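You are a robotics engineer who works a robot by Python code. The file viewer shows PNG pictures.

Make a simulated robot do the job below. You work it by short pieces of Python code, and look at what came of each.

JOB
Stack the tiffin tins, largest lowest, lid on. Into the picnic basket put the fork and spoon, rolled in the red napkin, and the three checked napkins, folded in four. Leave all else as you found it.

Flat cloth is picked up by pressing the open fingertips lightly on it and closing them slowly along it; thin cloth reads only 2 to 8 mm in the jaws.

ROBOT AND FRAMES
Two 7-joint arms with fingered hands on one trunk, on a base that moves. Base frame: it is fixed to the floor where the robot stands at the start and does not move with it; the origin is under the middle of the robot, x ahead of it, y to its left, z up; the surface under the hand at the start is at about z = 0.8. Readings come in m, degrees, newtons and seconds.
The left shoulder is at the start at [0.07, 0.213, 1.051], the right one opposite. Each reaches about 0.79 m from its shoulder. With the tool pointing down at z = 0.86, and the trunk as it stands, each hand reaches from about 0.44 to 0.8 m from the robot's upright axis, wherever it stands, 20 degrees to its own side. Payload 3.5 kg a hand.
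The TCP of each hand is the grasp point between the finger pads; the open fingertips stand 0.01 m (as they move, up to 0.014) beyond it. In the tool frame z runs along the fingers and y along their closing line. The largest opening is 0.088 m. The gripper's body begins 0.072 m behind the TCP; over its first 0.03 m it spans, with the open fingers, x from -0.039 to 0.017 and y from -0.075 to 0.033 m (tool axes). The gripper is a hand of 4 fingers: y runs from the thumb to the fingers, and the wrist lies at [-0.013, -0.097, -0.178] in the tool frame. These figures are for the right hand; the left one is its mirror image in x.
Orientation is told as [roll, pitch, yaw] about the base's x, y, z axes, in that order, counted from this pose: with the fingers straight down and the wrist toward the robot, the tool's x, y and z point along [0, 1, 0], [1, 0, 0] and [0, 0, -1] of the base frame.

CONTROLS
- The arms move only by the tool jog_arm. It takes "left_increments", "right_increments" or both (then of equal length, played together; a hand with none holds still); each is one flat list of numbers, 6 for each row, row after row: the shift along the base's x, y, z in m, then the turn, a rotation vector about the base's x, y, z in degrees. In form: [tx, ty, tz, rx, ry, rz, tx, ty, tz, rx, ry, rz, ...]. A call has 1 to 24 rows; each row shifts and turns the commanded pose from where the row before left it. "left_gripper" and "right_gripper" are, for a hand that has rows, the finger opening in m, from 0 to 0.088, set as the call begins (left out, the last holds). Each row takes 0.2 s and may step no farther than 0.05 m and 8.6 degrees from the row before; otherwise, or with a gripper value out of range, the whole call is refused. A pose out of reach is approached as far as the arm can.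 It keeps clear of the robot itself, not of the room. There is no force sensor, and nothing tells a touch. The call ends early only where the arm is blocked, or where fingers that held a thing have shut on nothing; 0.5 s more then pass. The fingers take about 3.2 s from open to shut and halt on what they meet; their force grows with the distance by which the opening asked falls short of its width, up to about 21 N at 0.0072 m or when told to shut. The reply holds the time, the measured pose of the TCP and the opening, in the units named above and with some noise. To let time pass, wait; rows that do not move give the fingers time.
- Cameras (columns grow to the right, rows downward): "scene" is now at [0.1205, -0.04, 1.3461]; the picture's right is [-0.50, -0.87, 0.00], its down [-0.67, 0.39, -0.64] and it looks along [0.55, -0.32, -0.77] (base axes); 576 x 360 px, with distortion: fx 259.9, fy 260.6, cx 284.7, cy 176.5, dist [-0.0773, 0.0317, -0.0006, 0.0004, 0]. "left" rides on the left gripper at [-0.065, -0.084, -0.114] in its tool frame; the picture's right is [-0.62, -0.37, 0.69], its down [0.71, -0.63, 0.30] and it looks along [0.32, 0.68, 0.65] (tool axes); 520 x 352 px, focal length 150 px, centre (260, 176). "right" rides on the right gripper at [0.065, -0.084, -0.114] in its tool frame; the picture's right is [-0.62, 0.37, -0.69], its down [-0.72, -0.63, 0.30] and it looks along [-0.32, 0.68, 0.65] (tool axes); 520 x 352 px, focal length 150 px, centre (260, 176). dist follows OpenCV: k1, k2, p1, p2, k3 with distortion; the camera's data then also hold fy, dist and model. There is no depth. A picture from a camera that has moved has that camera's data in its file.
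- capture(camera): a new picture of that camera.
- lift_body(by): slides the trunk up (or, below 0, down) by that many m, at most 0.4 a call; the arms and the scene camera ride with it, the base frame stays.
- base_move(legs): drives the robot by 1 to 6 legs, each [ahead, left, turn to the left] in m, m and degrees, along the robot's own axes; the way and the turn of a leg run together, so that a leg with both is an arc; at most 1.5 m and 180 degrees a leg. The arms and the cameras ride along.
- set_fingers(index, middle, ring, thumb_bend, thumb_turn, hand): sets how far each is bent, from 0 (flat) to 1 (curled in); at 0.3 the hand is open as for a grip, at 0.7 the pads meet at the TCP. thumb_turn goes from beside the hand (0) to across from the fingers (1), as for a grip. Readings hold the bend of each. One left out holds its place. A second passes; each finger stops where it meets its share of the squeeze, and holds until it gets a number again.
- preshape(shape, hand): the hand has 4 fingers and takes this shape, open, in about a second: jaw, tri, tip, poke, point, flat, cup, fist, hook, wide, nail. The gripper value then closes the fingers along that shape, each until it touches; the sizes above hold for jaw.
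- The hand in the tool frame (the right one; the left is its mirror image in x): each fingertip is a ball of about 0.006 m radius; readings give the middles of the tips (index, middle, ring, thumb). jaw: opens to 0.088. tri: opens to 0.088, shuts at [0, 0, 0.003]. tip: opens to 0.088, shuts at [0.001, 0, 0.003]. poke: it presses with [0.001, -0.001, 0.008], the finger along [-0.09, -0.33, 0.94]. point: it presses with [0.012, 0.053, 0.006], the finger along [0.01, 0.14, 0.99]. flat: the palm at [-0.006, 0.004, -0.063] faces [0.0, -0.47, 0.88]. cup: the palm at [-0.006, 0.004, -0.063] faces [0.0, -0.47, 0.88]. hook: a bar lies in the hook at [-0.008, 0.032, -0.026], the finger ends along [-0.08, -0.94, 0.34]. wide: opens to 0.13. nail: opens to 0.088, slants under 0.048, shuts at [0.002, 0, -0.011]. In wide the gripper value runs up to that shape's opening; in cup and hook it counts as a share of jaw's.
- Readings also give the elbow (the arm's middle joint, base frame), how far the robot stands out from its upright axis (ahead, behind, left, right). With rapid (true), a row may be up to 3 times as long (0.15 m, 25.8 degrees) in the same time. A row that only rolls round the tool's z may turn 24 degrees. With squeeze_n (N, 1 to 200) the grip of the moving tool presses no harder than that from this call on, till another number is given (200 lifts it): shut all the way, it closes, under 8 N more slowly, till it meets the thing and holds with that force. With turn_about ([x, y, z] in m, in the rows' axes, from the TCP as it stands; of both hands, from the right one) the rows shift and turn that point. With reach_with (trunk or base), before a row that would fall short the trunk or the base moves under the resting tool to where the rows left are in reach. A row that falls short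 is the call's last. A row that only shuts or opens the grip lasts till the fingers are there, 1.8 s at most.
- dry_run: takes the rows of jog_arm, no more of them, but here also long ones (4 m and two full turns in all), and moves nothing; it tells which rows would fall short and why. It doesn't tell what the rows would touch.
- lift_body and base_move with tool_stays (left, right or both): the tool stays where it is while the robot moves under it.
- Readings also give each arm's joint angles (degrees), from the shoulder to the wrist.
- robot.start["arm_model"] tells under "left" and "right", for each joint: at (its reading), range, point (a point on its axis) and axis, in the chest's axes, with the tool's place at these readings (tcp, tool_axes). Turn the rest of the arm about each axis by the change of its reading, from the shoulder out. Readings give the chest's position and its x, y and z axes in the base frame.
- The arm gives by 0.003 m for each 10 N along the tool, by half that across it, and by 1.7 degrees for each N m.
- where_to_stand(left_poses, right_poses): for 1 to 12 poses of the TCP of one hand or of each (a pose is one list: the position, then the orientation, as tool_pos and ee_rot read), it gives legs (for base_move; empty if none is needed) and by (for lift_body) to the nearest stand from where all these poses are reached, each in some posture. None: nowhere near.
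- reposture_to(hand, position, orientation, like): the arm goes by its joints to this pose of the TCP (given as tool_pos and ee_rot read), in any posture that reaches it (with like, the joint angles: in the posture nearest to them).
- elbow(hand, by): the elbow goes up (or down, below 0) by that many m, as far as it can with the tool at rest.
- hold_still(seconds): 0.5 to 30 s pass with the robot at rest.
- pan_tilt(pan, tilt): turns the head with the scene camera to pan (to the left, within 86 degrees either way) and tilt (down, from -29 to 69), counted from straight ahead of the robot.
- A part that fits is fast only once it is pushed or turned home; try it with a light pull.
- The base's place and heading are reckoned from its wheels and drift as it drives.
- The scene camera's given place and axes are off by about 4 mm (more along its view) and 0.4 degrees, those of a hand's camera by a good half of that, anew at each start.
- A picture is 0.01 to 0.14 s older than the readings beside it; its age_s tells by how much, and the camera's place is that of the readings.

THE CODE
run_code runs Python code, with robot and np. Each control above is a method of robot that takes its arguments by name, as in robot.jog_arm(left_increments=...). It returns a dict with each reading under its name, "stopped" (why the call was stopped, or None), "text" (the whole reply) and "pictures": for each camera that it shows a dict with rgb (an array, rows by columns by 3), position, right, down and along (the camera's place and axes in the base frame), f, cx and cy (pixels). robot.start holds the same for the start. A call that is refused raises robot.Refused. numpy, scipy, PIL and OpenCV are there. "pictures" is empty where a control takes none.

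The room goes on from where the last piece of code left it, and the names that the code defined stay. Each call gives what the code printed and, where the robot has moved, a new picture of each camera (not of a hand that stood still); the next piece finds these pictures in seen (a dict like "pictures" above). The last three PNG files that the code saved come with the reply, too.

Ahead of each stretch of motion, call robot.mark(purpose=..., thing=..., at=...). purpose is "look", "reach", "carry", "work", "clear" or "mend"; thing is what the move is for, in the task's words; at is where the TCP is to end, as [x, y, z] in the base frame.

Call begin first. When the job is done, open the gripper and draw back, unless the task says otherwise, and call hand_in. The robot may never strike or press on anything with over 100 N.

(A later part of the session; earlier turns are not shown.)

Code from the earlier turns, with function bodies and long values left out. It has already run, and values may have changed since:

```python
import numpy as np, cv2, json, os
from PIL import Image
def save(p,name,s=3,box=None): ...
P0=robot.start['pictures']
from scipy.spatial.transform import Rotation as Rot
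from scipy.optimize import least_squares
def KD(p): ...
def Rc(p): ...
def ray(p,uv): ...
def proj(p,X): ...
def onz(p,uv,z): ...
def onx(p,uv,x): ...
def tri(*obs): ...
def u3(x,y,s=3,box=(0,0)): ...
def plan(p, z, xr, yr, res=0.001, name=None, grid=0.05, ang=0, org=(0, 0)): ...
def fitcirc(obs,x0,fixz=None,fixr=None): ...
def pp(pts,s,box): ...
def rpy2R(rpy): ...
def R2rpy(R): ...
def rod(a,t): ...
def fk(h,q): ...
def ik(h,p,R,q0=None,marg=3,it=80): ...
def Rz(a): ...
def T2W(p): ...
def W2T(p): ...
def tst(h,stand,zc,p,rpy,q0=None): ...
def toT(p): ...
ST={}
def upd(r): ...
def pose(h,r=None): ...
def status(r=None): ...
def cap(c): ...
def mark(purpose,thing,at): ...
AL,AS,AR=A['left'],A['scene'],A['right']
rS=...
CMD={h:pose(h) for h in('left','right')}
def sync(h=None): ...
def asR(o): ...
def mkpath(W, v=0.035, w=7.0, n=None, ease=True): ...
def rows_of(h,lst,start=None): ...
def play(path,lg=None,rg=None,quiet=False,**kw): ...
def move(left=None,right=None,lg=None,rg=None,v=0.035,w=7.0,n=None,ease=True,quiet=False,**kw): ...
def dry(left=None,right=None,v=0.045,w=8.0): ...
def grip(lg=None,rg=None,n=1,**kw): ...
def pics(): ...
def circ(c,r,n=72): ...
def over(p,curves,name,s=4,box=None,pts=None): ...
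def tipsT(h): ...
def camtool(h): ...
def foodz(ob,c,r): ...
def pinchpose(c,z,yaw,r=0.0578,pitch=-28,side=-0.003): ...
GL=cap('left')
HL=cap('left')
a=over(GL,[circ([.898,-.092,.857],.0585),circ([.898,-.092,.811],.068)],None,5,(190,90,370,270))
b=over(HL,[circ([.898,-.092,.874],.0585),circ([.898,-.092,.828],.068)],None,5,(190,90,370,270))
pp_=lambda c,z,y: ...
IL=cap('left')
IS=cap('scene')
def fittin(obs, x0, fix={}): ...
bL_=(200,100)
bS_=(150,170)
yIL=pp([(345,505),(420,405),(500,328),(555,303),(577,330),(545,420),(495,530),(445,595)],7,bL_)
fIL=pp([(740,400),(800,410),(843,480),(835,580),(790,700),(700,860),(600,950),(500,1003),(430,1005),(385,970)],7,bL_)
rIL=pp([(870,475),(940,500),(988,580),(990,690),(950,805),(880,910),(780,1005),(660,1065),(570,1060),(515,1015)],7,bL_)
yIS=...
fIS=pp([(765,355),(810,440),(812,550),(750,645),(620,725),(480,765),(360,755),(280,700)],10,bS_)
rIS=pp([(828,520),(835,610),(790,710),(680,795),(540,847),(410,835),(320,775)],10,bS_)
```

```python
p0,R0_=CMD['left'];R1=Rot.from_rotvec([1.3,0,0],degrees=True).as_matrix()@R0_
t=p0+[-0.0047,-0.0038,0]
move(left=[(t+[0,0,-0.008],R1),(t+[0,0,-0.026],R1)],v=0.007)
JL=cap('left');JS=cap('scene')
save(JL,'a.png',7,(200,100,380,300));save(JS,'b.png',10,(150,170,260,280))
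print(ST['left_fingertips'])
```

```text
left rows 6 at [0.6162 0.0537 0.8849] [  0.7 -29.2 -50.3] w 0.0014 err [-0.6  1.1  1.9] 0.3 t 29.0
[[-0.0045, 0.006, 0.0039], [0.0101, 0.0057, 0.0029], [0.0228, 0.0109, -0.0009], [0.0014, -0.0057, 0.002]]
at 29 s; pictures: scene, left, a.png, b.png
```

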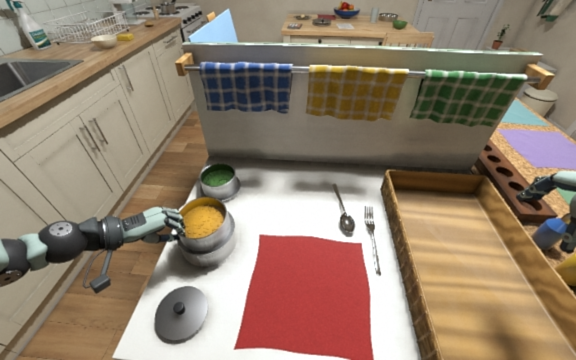

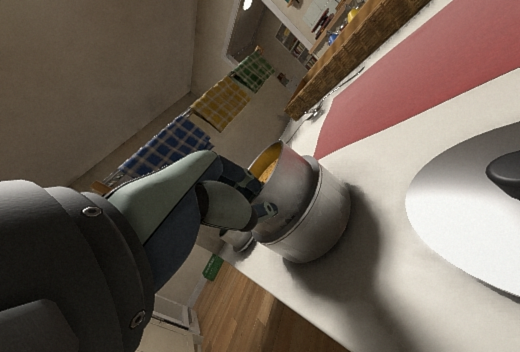

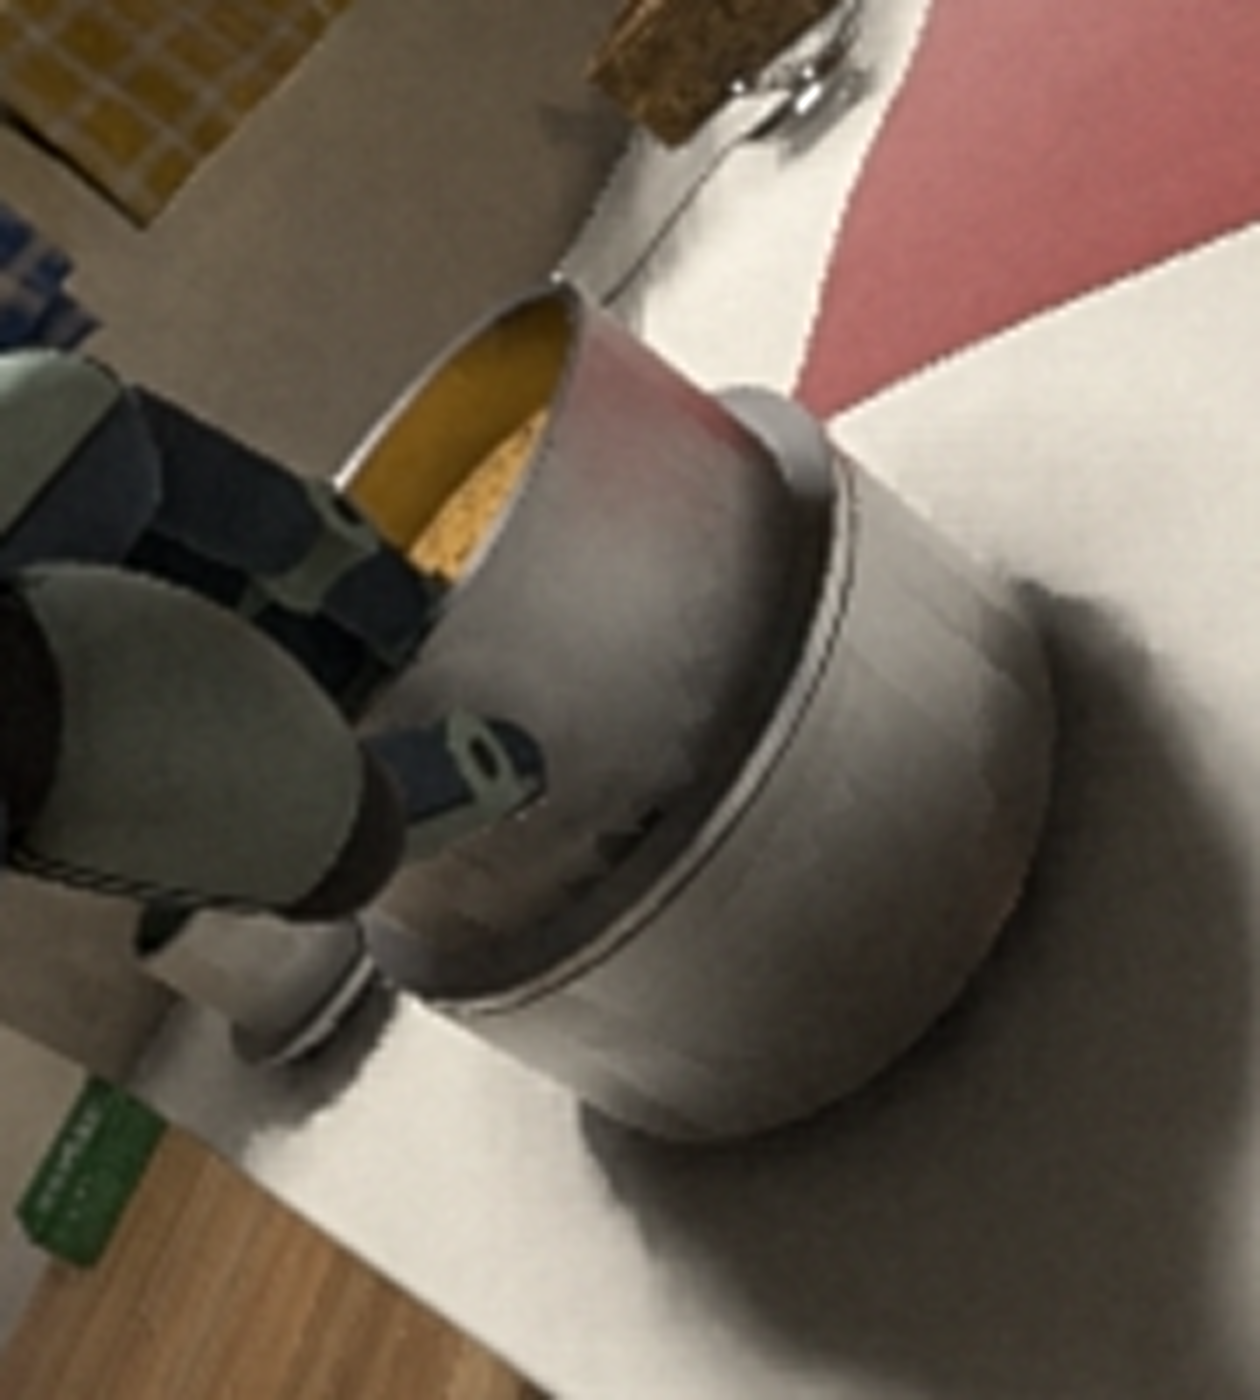

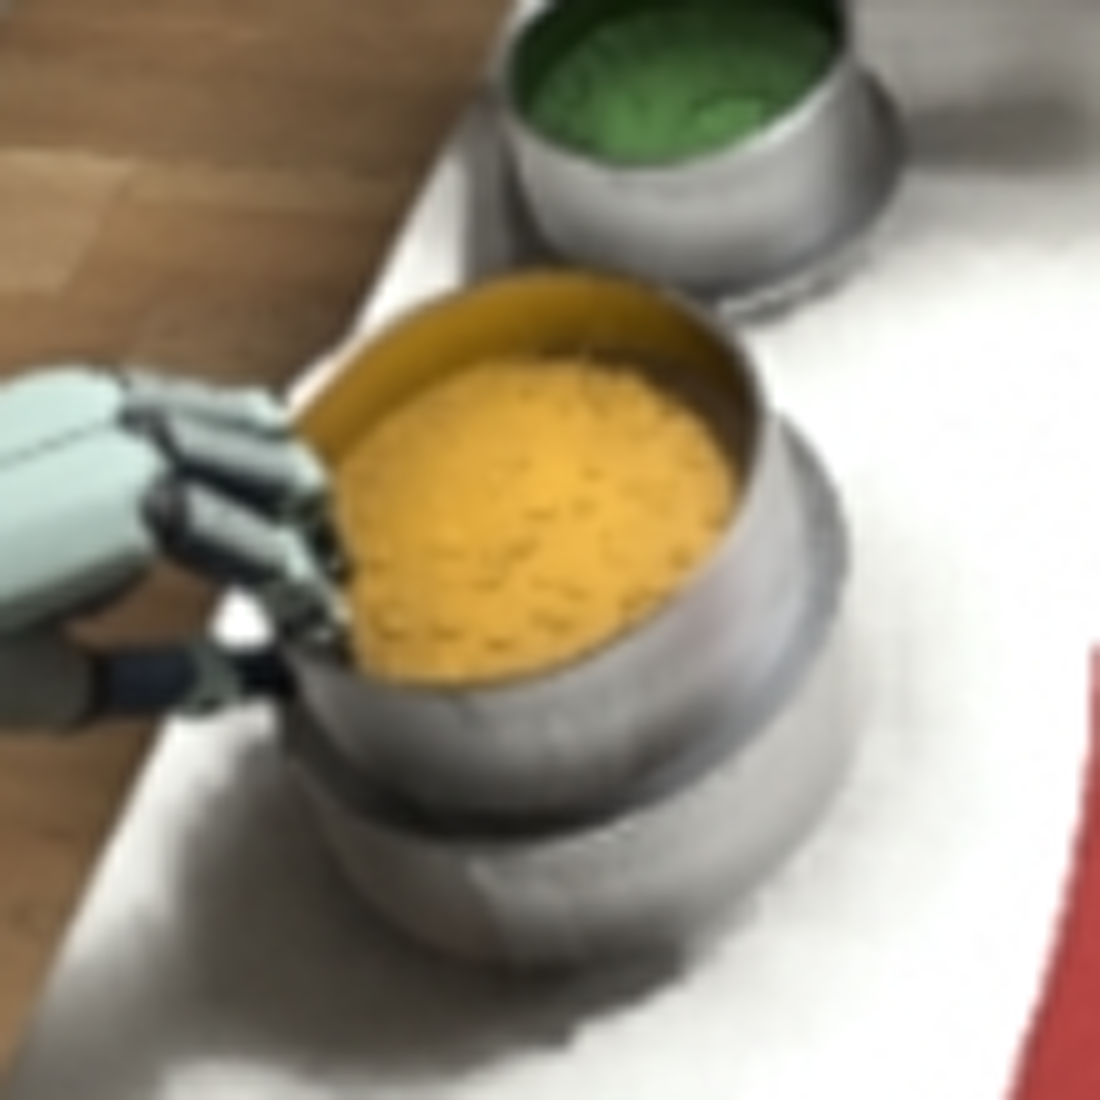

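```python
mark('clear','middle tiffin tin',CMD['left'][0]+[0,0,0.04])
grip(lg=0.024)
gp=lambda z,c=(.855,.040),pit=-28:pinchpose(c,z,-55,r=0.0495,pitch=pit)
p0=CMD['left'][0]
move(left=[(p0+[0,0,0.036],None)],v=0.015)
mark('reach','smallest tiffin tin',gp(0.839)[0])
move(left=[([0.68,0.085,0.935],[0,-28,-52]),([0.78,0.09,0.915],[0,-28,-55]),gp(0.873)],v=0.032)
KL=cap('left');KS=cap('scene')
over(KL,[circ([.855,.04,.855],.0505),tipsT('left')],'a.png',8,(200,110,360,280));save(KS,'b.png',8,(150,140,270,280))
```

```text
left rows 1 at [0.6161 0.0529 0.884 ] [  0.8 -29.3 -50.4] w 0.0269 err [-0.8  0.4  1. ] 0.3 t 30.6
left rows 4 at [0.6163 0.0526 0.9195] [  0.8 -29.3 -50.3] w 0.0269 err [-0.5  0.   0.5] 0.3 t 31.9
left rows 9 at [0.8237 0.0804 0.8734] [  0.  -28.  -54.9] w 0.0269 err [-0.5  1.6  0.4] 0.1 t 34.2
at 34 s; pictures: scene, left, a.png, b.png
```

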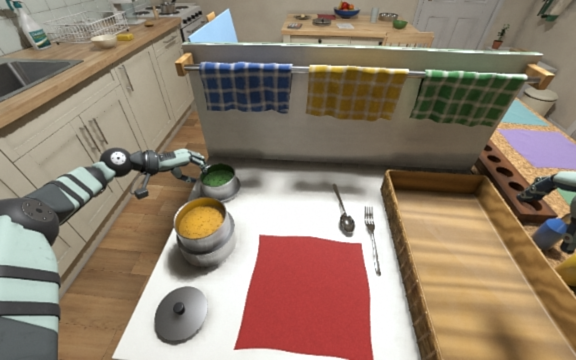

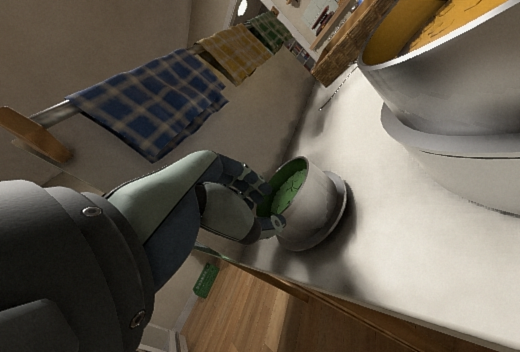

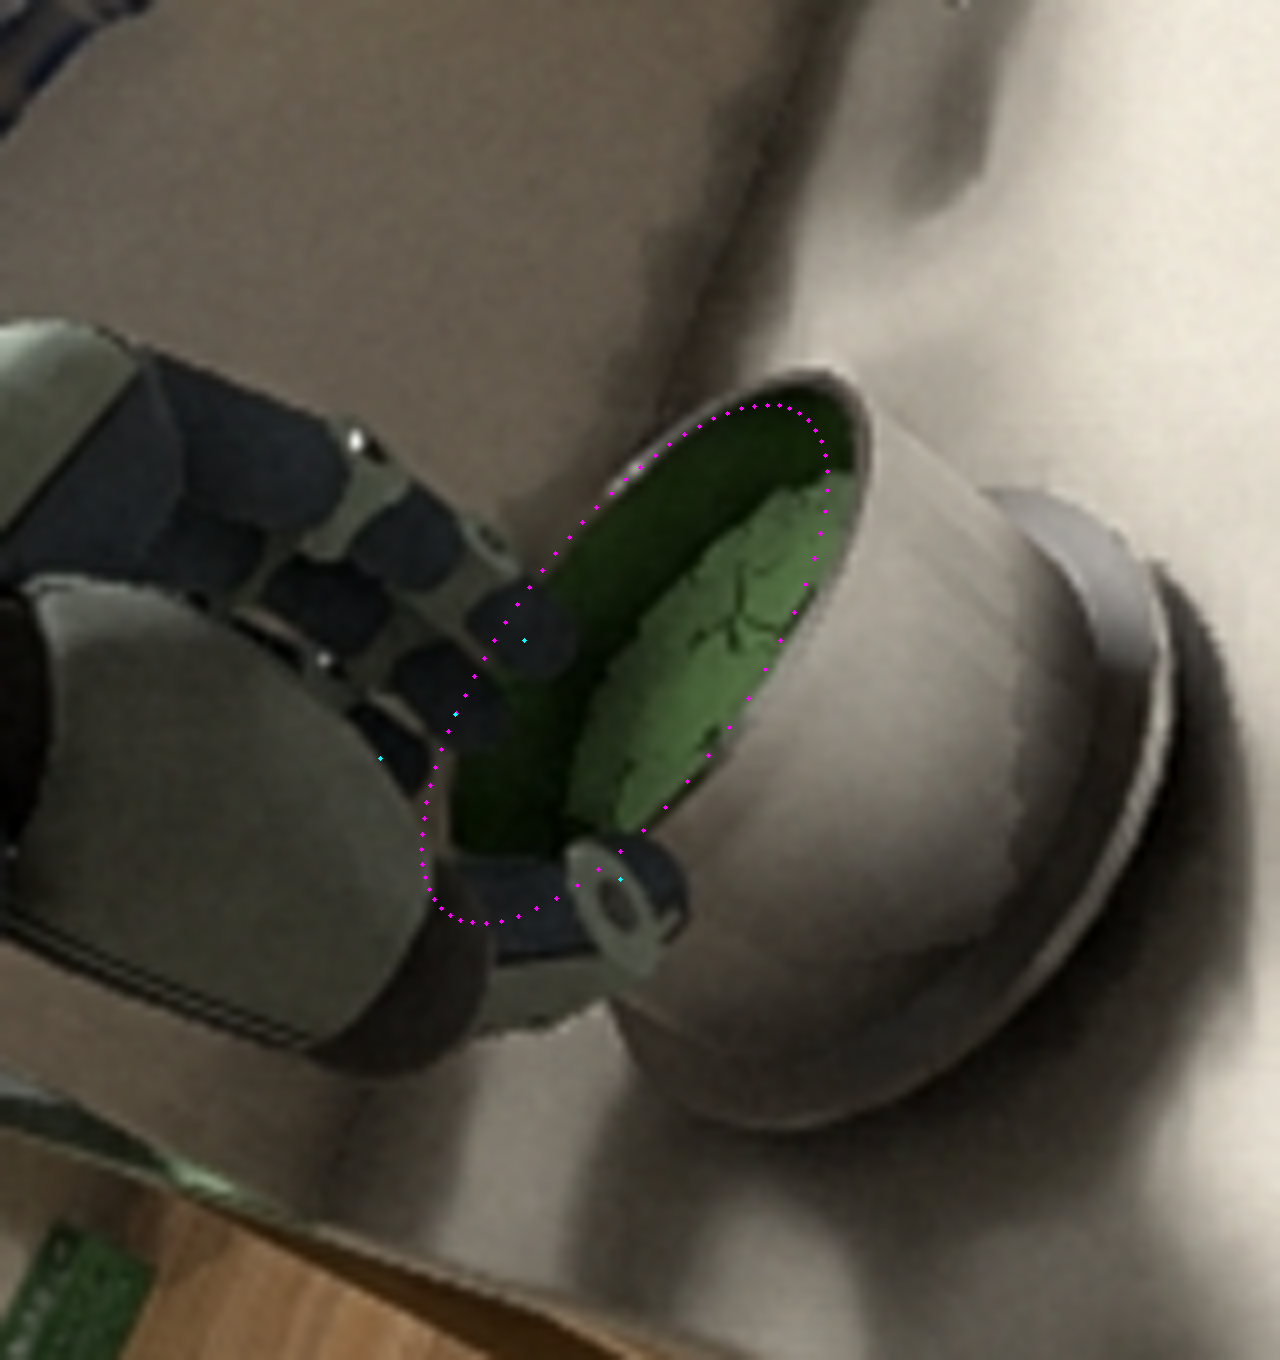

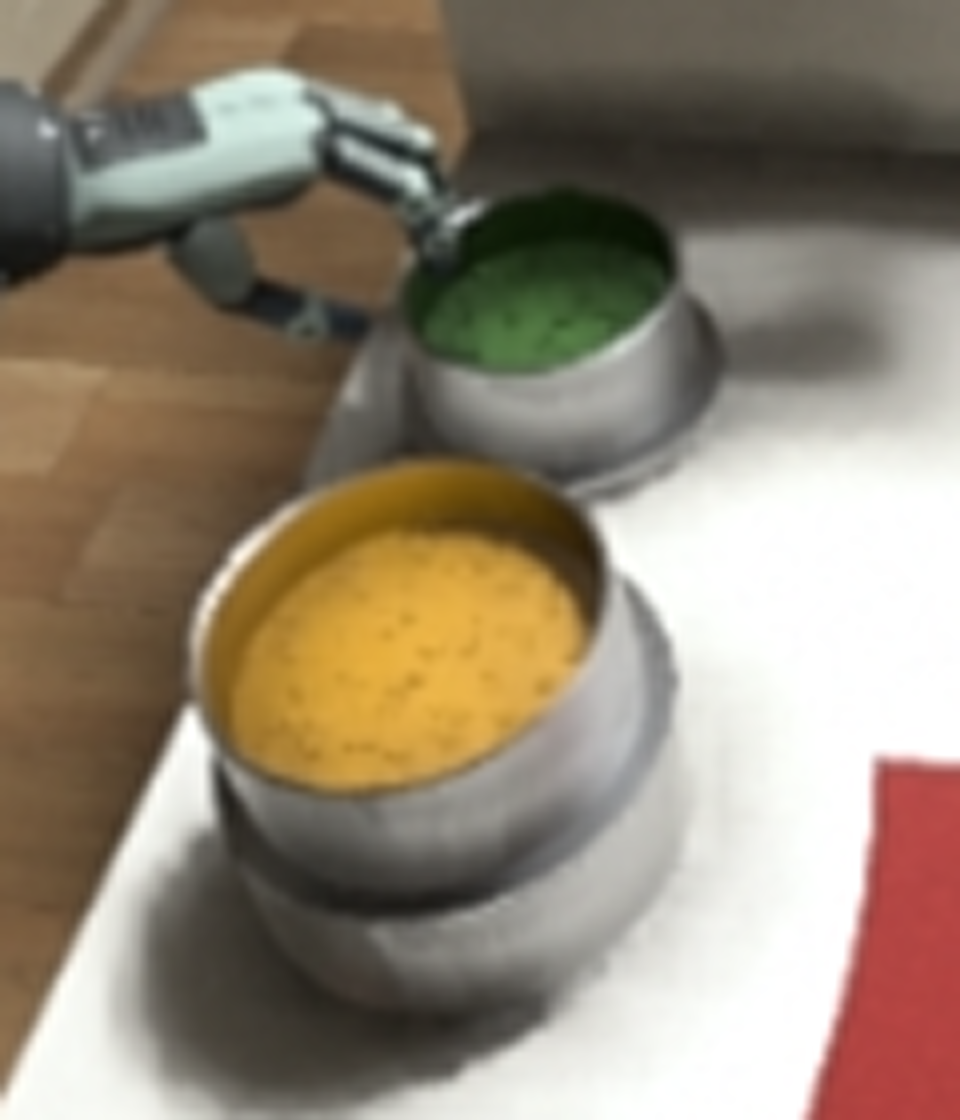

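```python
bb=(200,110)
gK=pp([(545,570),(620,480),(720,405),(815,372),(860,410),(866,490),(825,605),(745,735),(665,825),(440,790)],8,bb)
fK=pp([(1000,487),(1080,510),(1145,590),(1160,700),(1120,840),(1030,980),(900,1095),(780,1130),(690,1105),(625,1040)],8,bb)
print(fittin([(KL,gK,0,.0505),(KL,fK,.048,.060)],[.855,.035,.855,0,0],{3:0,4:0}))
for z in(.852,.855,.858): print(fitcirc([(KL,gK)],[.855,.035,.855,.05],fixz=z),fitcirc([(KL,fK)],[.855,.035,.855,.05],fixz=z-.048))
print(foodz((KL,pp([(570,790),(600,690),(680,580),(760,505),(840,475)],8,bb)),np.array([.853,.033]),0.0492))
bb=(150,140)
gKS=pp([(400,295),(470,215),(560,188),(640,210),(682,265),(640,335),(530,378),(440,358)],8,bb)
yKS=pp([(195,660),(230,565),(320,490),(440,457),(550,487),(608,580),(570,690),(470,770),(350,795),(235,755)],8,bb)
print('scene',fitcirc([(KS,gKS)],[.855,.035,.855,.05],fixz=.853),fitcirc([(KS,yKS)],[.66,.015,.9,.058],fixz=.901))
```

```text
(array([ 0.8459,  0.0397,  0.8568, -0.    , -0.    ]), 0.0004)
(array([0.8552, 0.0336, 0.852 , 0.054 ]), 0.0005) (array([0.852 , 0.0353, 0.804 , 0.0626]), 0.0005)
(array([0.8495, 0.0378, 0.855 , 0.052 ]), 0.0005) (array([0.8485, 0.0378, 0.807 , 0.0611]), 0.0005)
(array([0.8437, 0.0419, 0.858 , 0.05  ]), 0.0005) (array([0.8449, 0.0404, 0.81  , 0.0597]), 0.0005)
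(array([0.8285]), np.float64(0.001538508864530439))
scene (array([0.8597, 0.0396, 0.853 , 0.0509]), 0.0009) (array([0.666 , 0.0163, 0.901 , 0.0589]), 0.0011)
at 34 s; pictures: none, as the robot has not moved
```

```python
c=(.8485,.0385)
move(left=[gp(0.864,c),gp(0.840,c)],v=0.011)
grip(lg=0.0);print(ST['left_fingertips'])
tp=lambda z,c:pinchpose(c,z,-50,r=0.0495,pitch=-29)
mark('carry','smallest tiffin tin',tp(0.933,(.656,.0105))[0])
move(left=[gp(0.865,c)],v=0.009)
ML=cap('left')
over(ML,[circ([.8485,.0385,.881],.051),circ([.8485,.0385,.833],.0605)],'a.png',6,(200,100,380,290))
```

```text
left rows 5 at [0.8174 0.0777 0.8405] [  0.1 -28.  -55. ] w 0.0269 err [-0.3  0.3  0.5] 0.1 t 35.5
left rows 1 at [0.8176 0.0781 0.8408] [ -0.  -27.8 -54.9] w 0.0 err [-0.1  0.8  0.8] 0.2 t 38.0
[[-0.0078, 0.0038, 0.002], [0.0113, 0.0027, 0.0031], [0.0235, 0.011, -0.0003], [-0.002, -0.0071, 0.0027]]
left rows 4 at [0.8163 0.0779 0.8661] [  0.  -27.8 -54.8] w 0.0 err [-1.3  0.6  1.1] 0.3 t 39.2
at 39 s; pictures: scene, left, a.png
```

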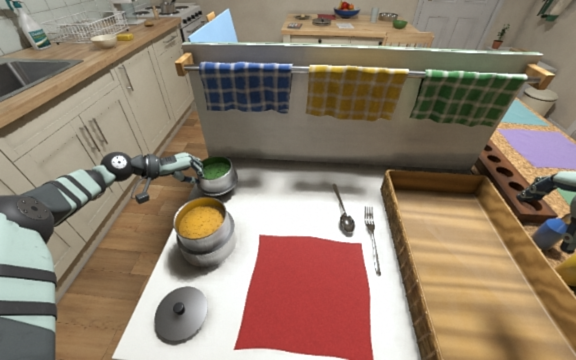

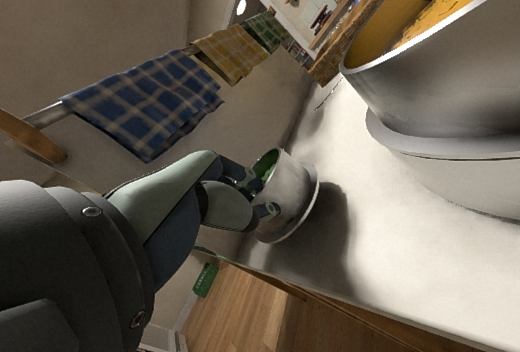

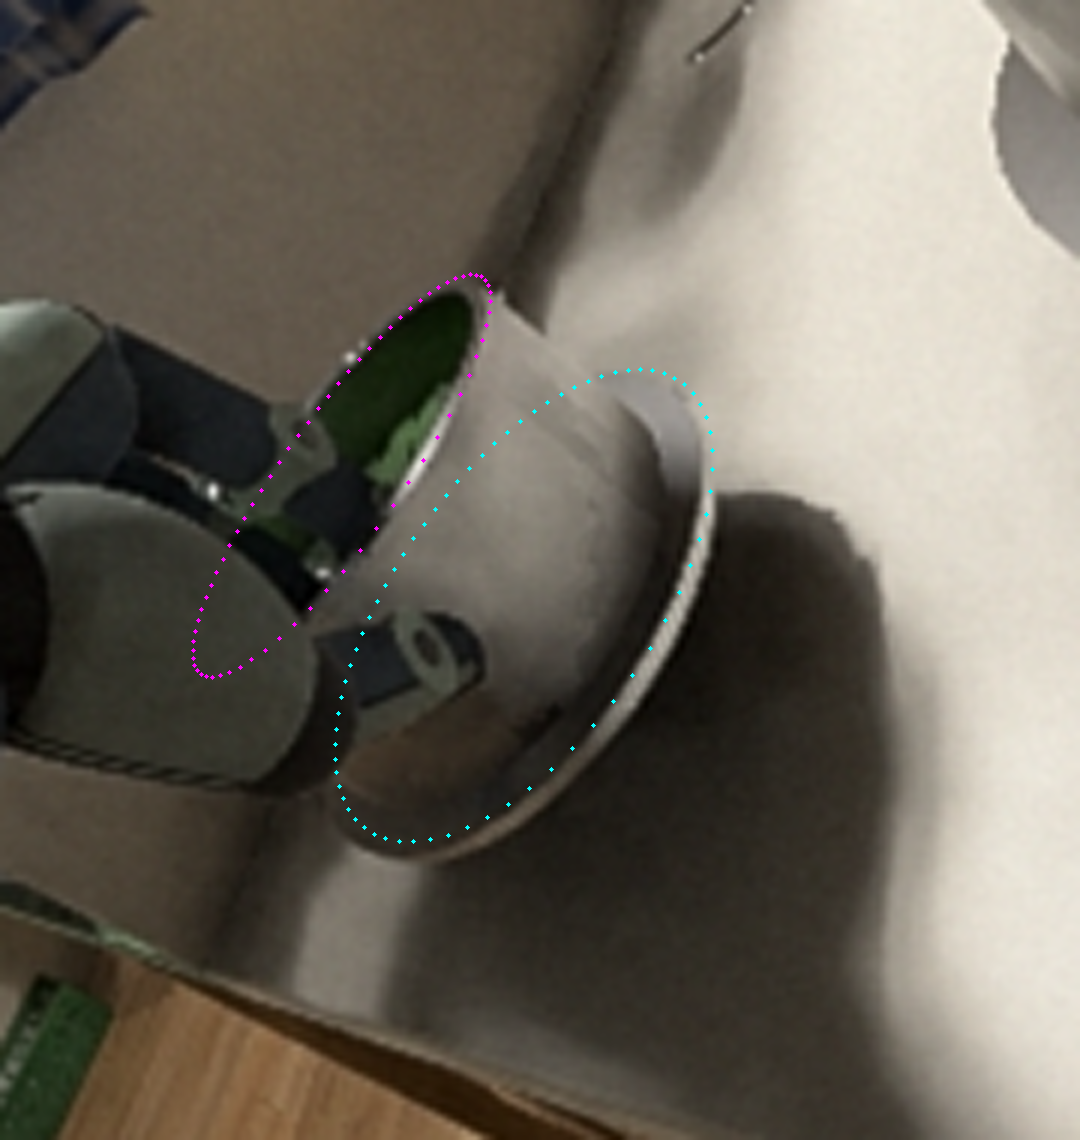

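```python
move(left=[gp(0.925,(.835,.037)),pinchpose((.79,.03),0.966,-54,r=.0495,pitch=-29),tp(0.968,(.69,.015)),tp(0.956,(.657,.0115))],v=0.024)
NL=cap('left');NS=cap('scene')
save(NL,'a.png',7,(200,100,380,300));save(NS,'b.png',10,(150,160,260,270))
```

```text
left rows 12 at [0.6226 0.0487 0.9565] [ -0.3 -29.  -49.9] w 0.0 err [-0.3  1.2  0.5] 0.3 t 42.8
at 43 s; pictures: scene, left, a.png, b.png
```

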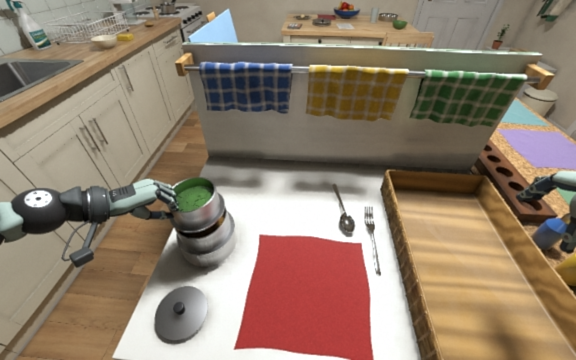

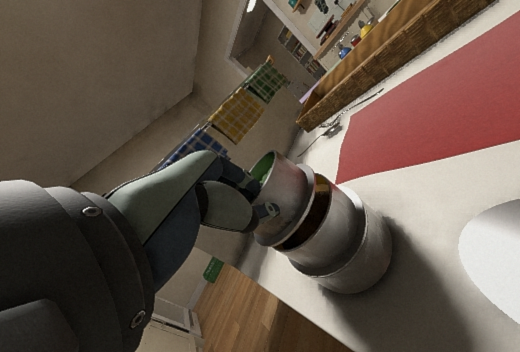

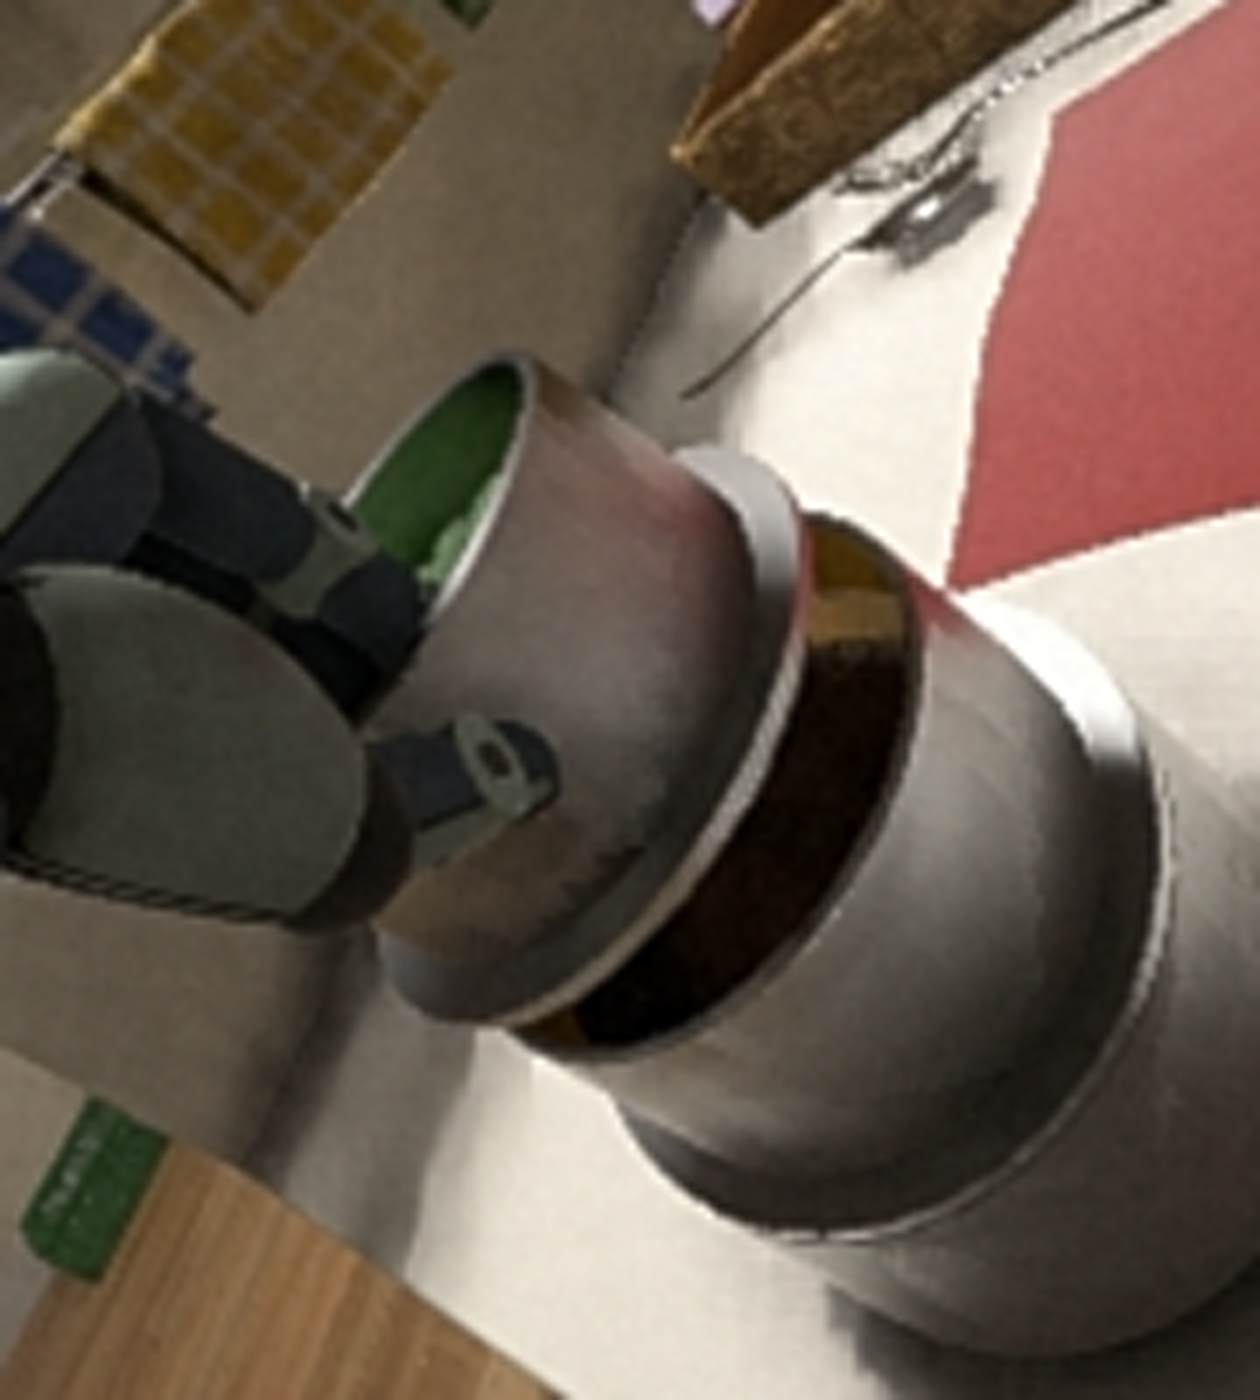

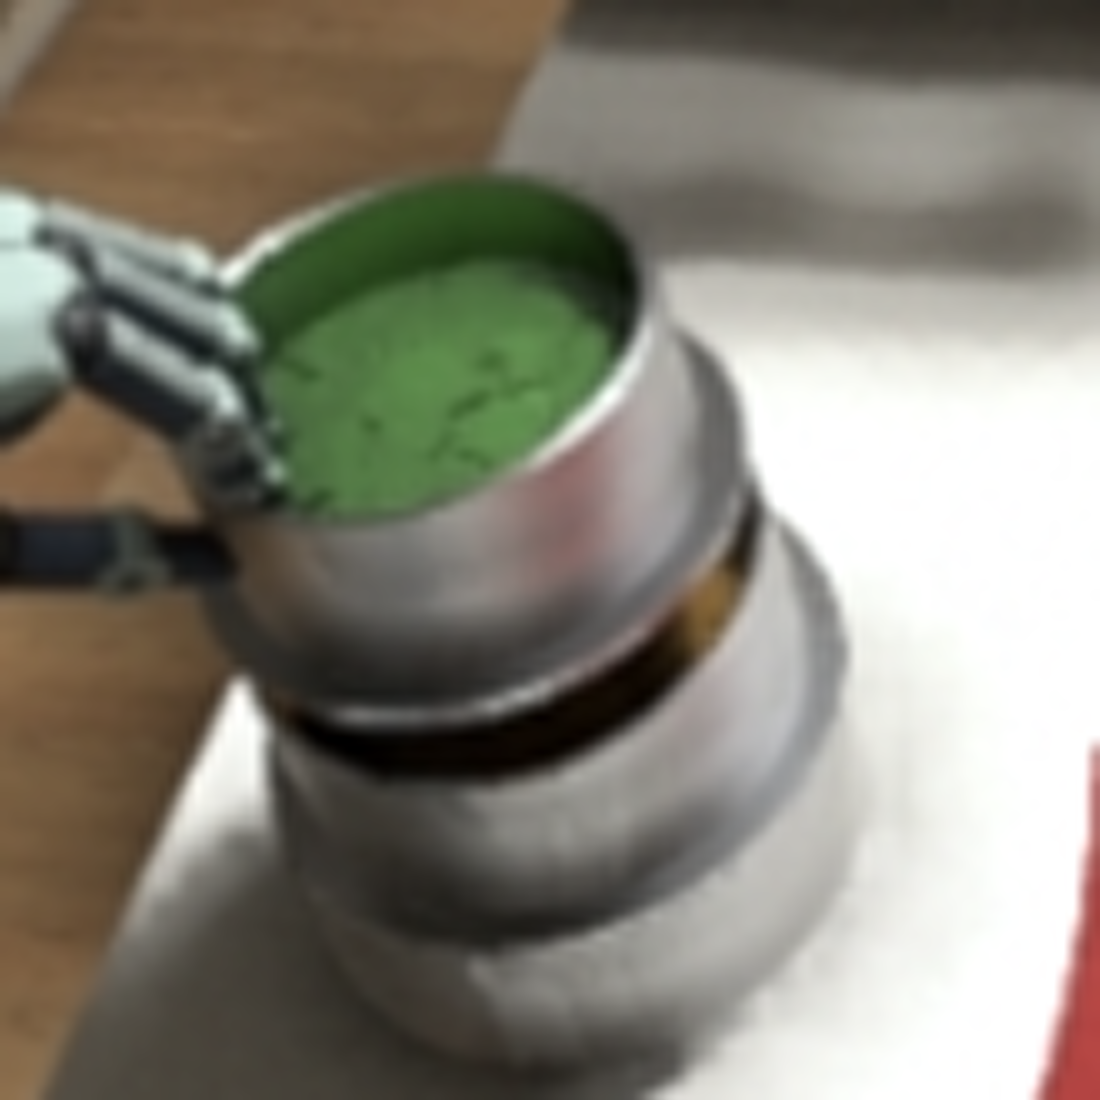

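```python
bS_=(150,160)
gNL=pp([(350,503),(410,425),(470,370),(510,353),(530,385),(505,480),(465,570),(425,620)],7,bL_)
fNL=pp([(700,448),(760,470),(798,530),(797,630),(755,750),(680,870),(580,975),(490,1018),(430,1015),(385,975)],7,bL_)
rNL=pp([(815,512),(880,545),(918,620),(910,720),(860,840),(780,955),(680,1035),(610,1058),(530,1040)],7,bL_)
gNS=pp([(225,282),(300,228),(400,185),(490,170),(590,198),(642,275),(615,385),(530,465),(420,515),(320,520)],10,bS_)
fNS=pp([(680,325),(735,400),(740,490),(670,595),(560,675),(430,715),(320,710),(235,665),(205,605)],10,bS_)
rNS=pp([(765,500),(745,590),(660,700),(540,772),(420,785),(310,750)],10,bS_)
for nm,ob,orr in(('L',[(NL,gNL,0,.051),(NL,fNL,.048,.0605)],(NL,rNL)),('S',[(NS,gNS,0,.051),(NS,fNS,.048,.0605)],(NS,rNS))):
    print(nm,'grn',fittin(ob,[.66,.014,.97,0,0]),'yel',fitcirc([orr],[.66,.014,.9,.058],fixr=.0585),fitcirc([orr],[.66,.014,.9,.058],fixz=.901))
```

```text
L grn (array([ 0.6606,  0.021 ,  0.9731, -2.7166,  0.4563]), 0.0005) yel (array([0.6544, 0.0169, 0.9036, 0.0585]), 0.0006) (array([0.6582, 0.0149, 0.901 , 0.0598]), 0.0006)
S grn (array([ 0.669 ,  0.0232,  0.971 , -4.5805, -0.094 ]), 0.0006) yel (array([0.658 , 0.0129, 0.914 , 0.0585]), 0.0011) (array([0.6679, 0.0192, 0.901 , 0.06  ]), 0.0011)
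at 43 s; pictures: none, as the robot has not moved
```

```python
p0,R0_=CMD['left'];R1=Rot.from_rotvec([3.0,0,0],degrees=True).as_matrix()@R0_
t=p0+[-0.0035,-0.0043,0]
move(left=[(t+[0,0,-0.005],R1),(t+[0,0,-0.0205],R1)],v=0.006,w=3)
OL=cap('left');OS=cap('scene')
a=cv2.resize(OL['rgb'][110:310,210:400],None,fx=5,fy=5,interpolation=cv2.INTER_CUBIC);b=cv2.resize(OS['rgb'][170:270,155:255],None,fx=10,fy=10,interpolation=cv2.INTER_CUBIC)
Image.fromarray(np.hstack([a,b])).save('a.png')
```

```text
left rows 5 at [0.6187 0.0444 0.9361] [  1.9 -26.7 -50.8] w 0.0003 err [-0.7  1.2  0.6] 0.2 t 44.3
at 44 s; pictures: scene, left, a.png
```

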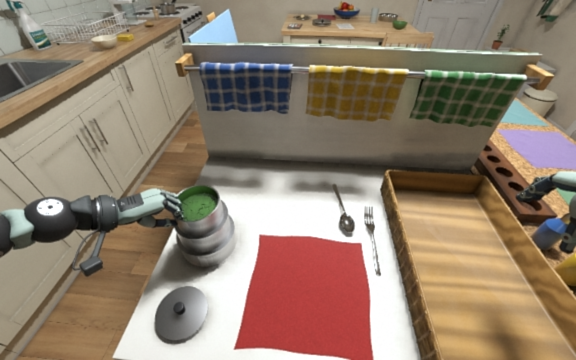

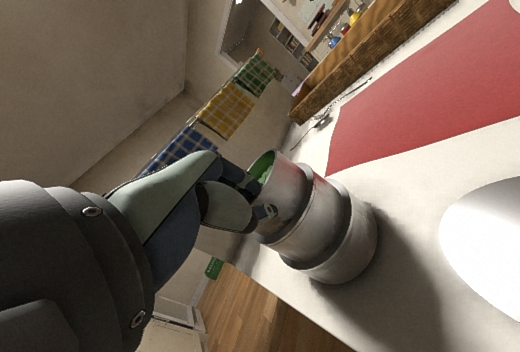

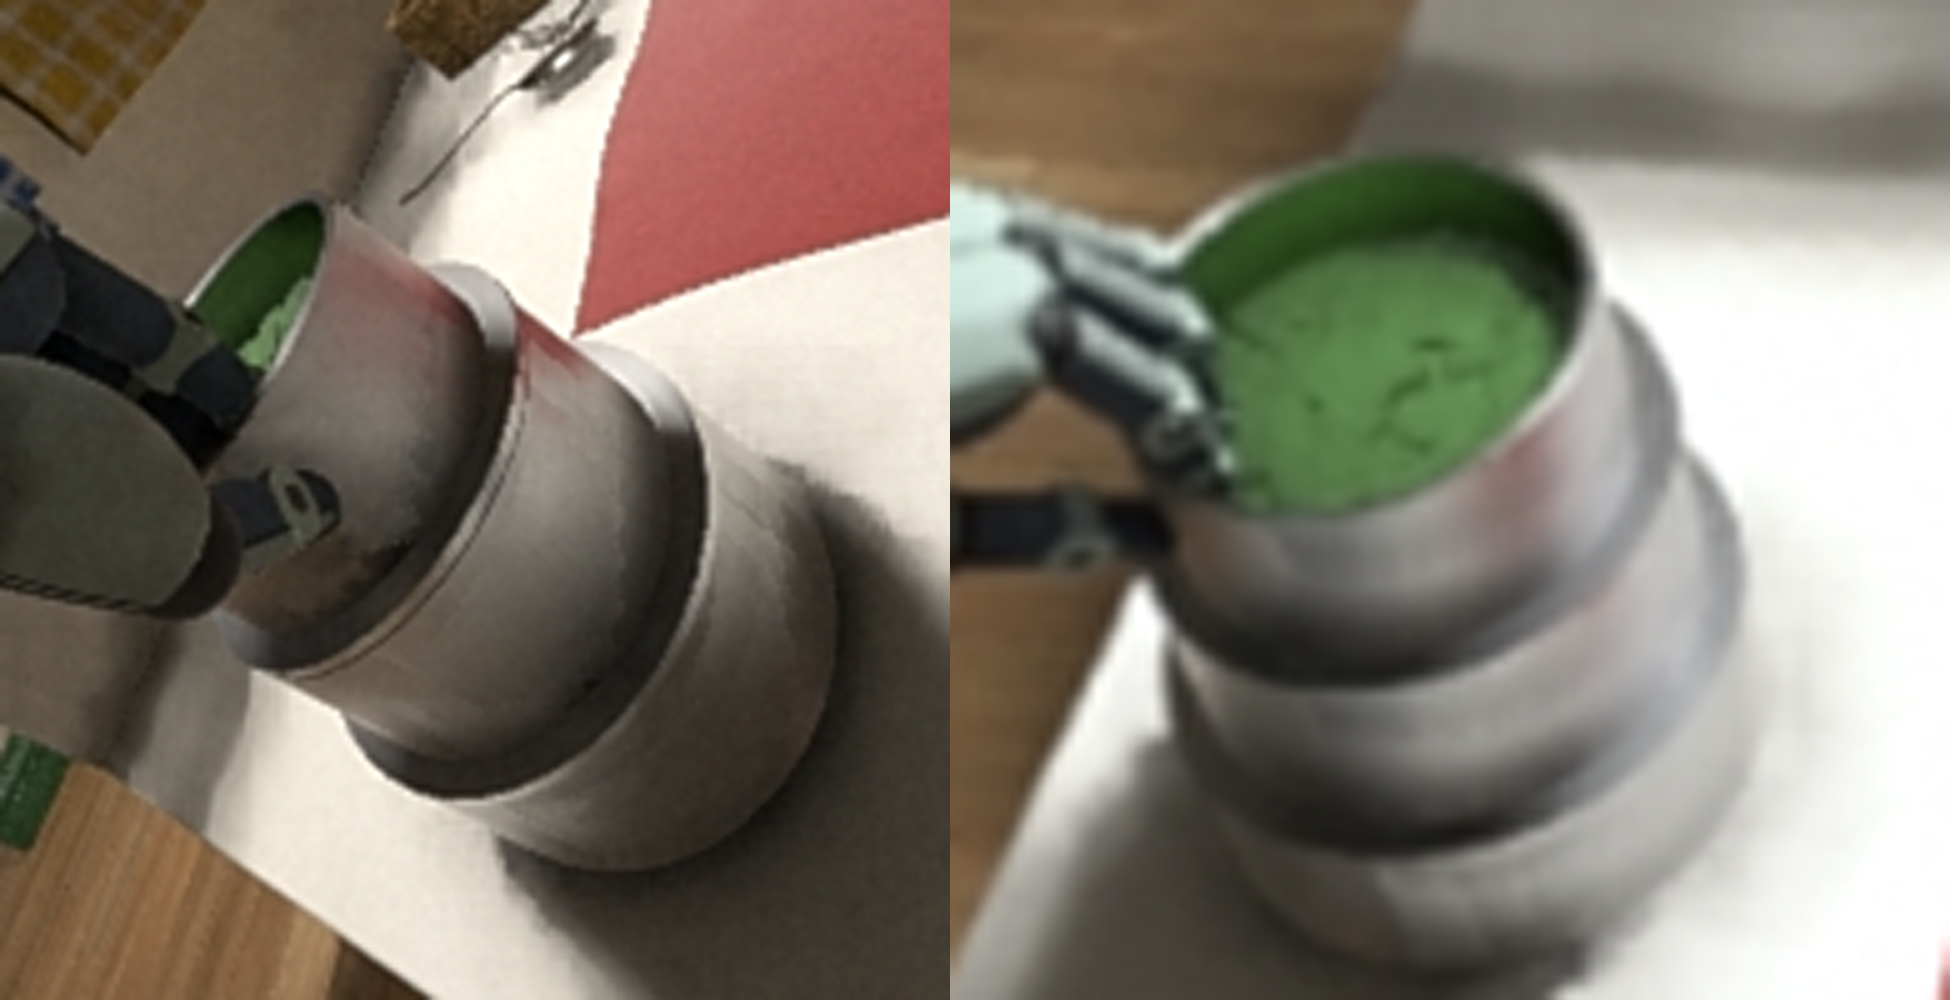

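```python
mark('clear','smallest tiffin tin',CMD['left'][0]+[0,0,0.04])
grip(lg=0.024)
p0=CMD['left'][0]
move(left=[(p0+[0,0,0.036],None)],v=0.015)
PS=cap('scene');PL=cap('left')
save(PS,'a.png',7,(140,170,260,350));save(PL,'b.png',3)
for yaw,pit in((-60,0),(-75,0),(-90,0),(-75,-10)):
    print(yaw,pit)
    dry(left=[([0.56,0.07,0.965],[0,-15,(yaw-50)/2]),([0.49,0.025,0.88],[0,pit,yaw]),([0.487,0.02,0.825],[0,pit,yaw]),([0.50,0.02,0.98],[0,pit,yaw]),([0.657,0.015,0.99],[0,pit,yaw])])
print('knob',tri((NS,u3(541,922)),(toT(P0['right']),u3(187,200))))
```

```text
left rows 1 at [0.619  0.0439 0.9363] [  2.  -26.8 -50.9] w 0.0231 err [-0.4  0.7  0.8] 0.2 t 45.9
left rows 4 at [0.6181 0.0433 0.9719] [  2.  -26.8 -50.9] w 0.0231 err [-1.3  0.1  0.4] 0.2 t 47.2
-60 0
left hand would fall short: row 7 (row 7: joint 4 at its end (1 is at the shoulder); short by 0.025 m and 1.0 degrees; another posture of the arm reaches the last pose; with reach_with the robot looks for a place from which the rows are in reach)
left fingertips at the last pose, as now bent (base frame): [[0.65, -0.118, 0.988], [0.663, -0.114, 0.987], [0.676, -0.111, 0.991], [0.643, -0.082, 0.989]]
-75 0
every row is in reach
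left fingertips at the last pose, as now bent (base frame): [[0.646, -0.118, 0.988], [0.659, -0.117, 0.987], [0.673, -0.118, 0.991], [0.648, -0.082, 0.989]]
-90 0
every row is in reach
left fingertips at the last pose, as now bent (base frame): [[0.642, -0.117, 0.988], [0.655, -0.119, 0.987], [0.668, -0.124, 0.991], [0.653, -0.082, 0.989]]
-75 -10
every row is in reach
left fingertips at the last pose, as now bent (base frame): [[0.646, -0.119, 0.991], [0.659, -0.118, 0.99], [0.673, -0.118, 0.994], [0.648, -0.083, 0.985]]
knob (array([0.49  , 0.0148, 0.8374]), [0.0001, 0.0001])
at 47 s; pictures: scene, left, a.png, b.png
```

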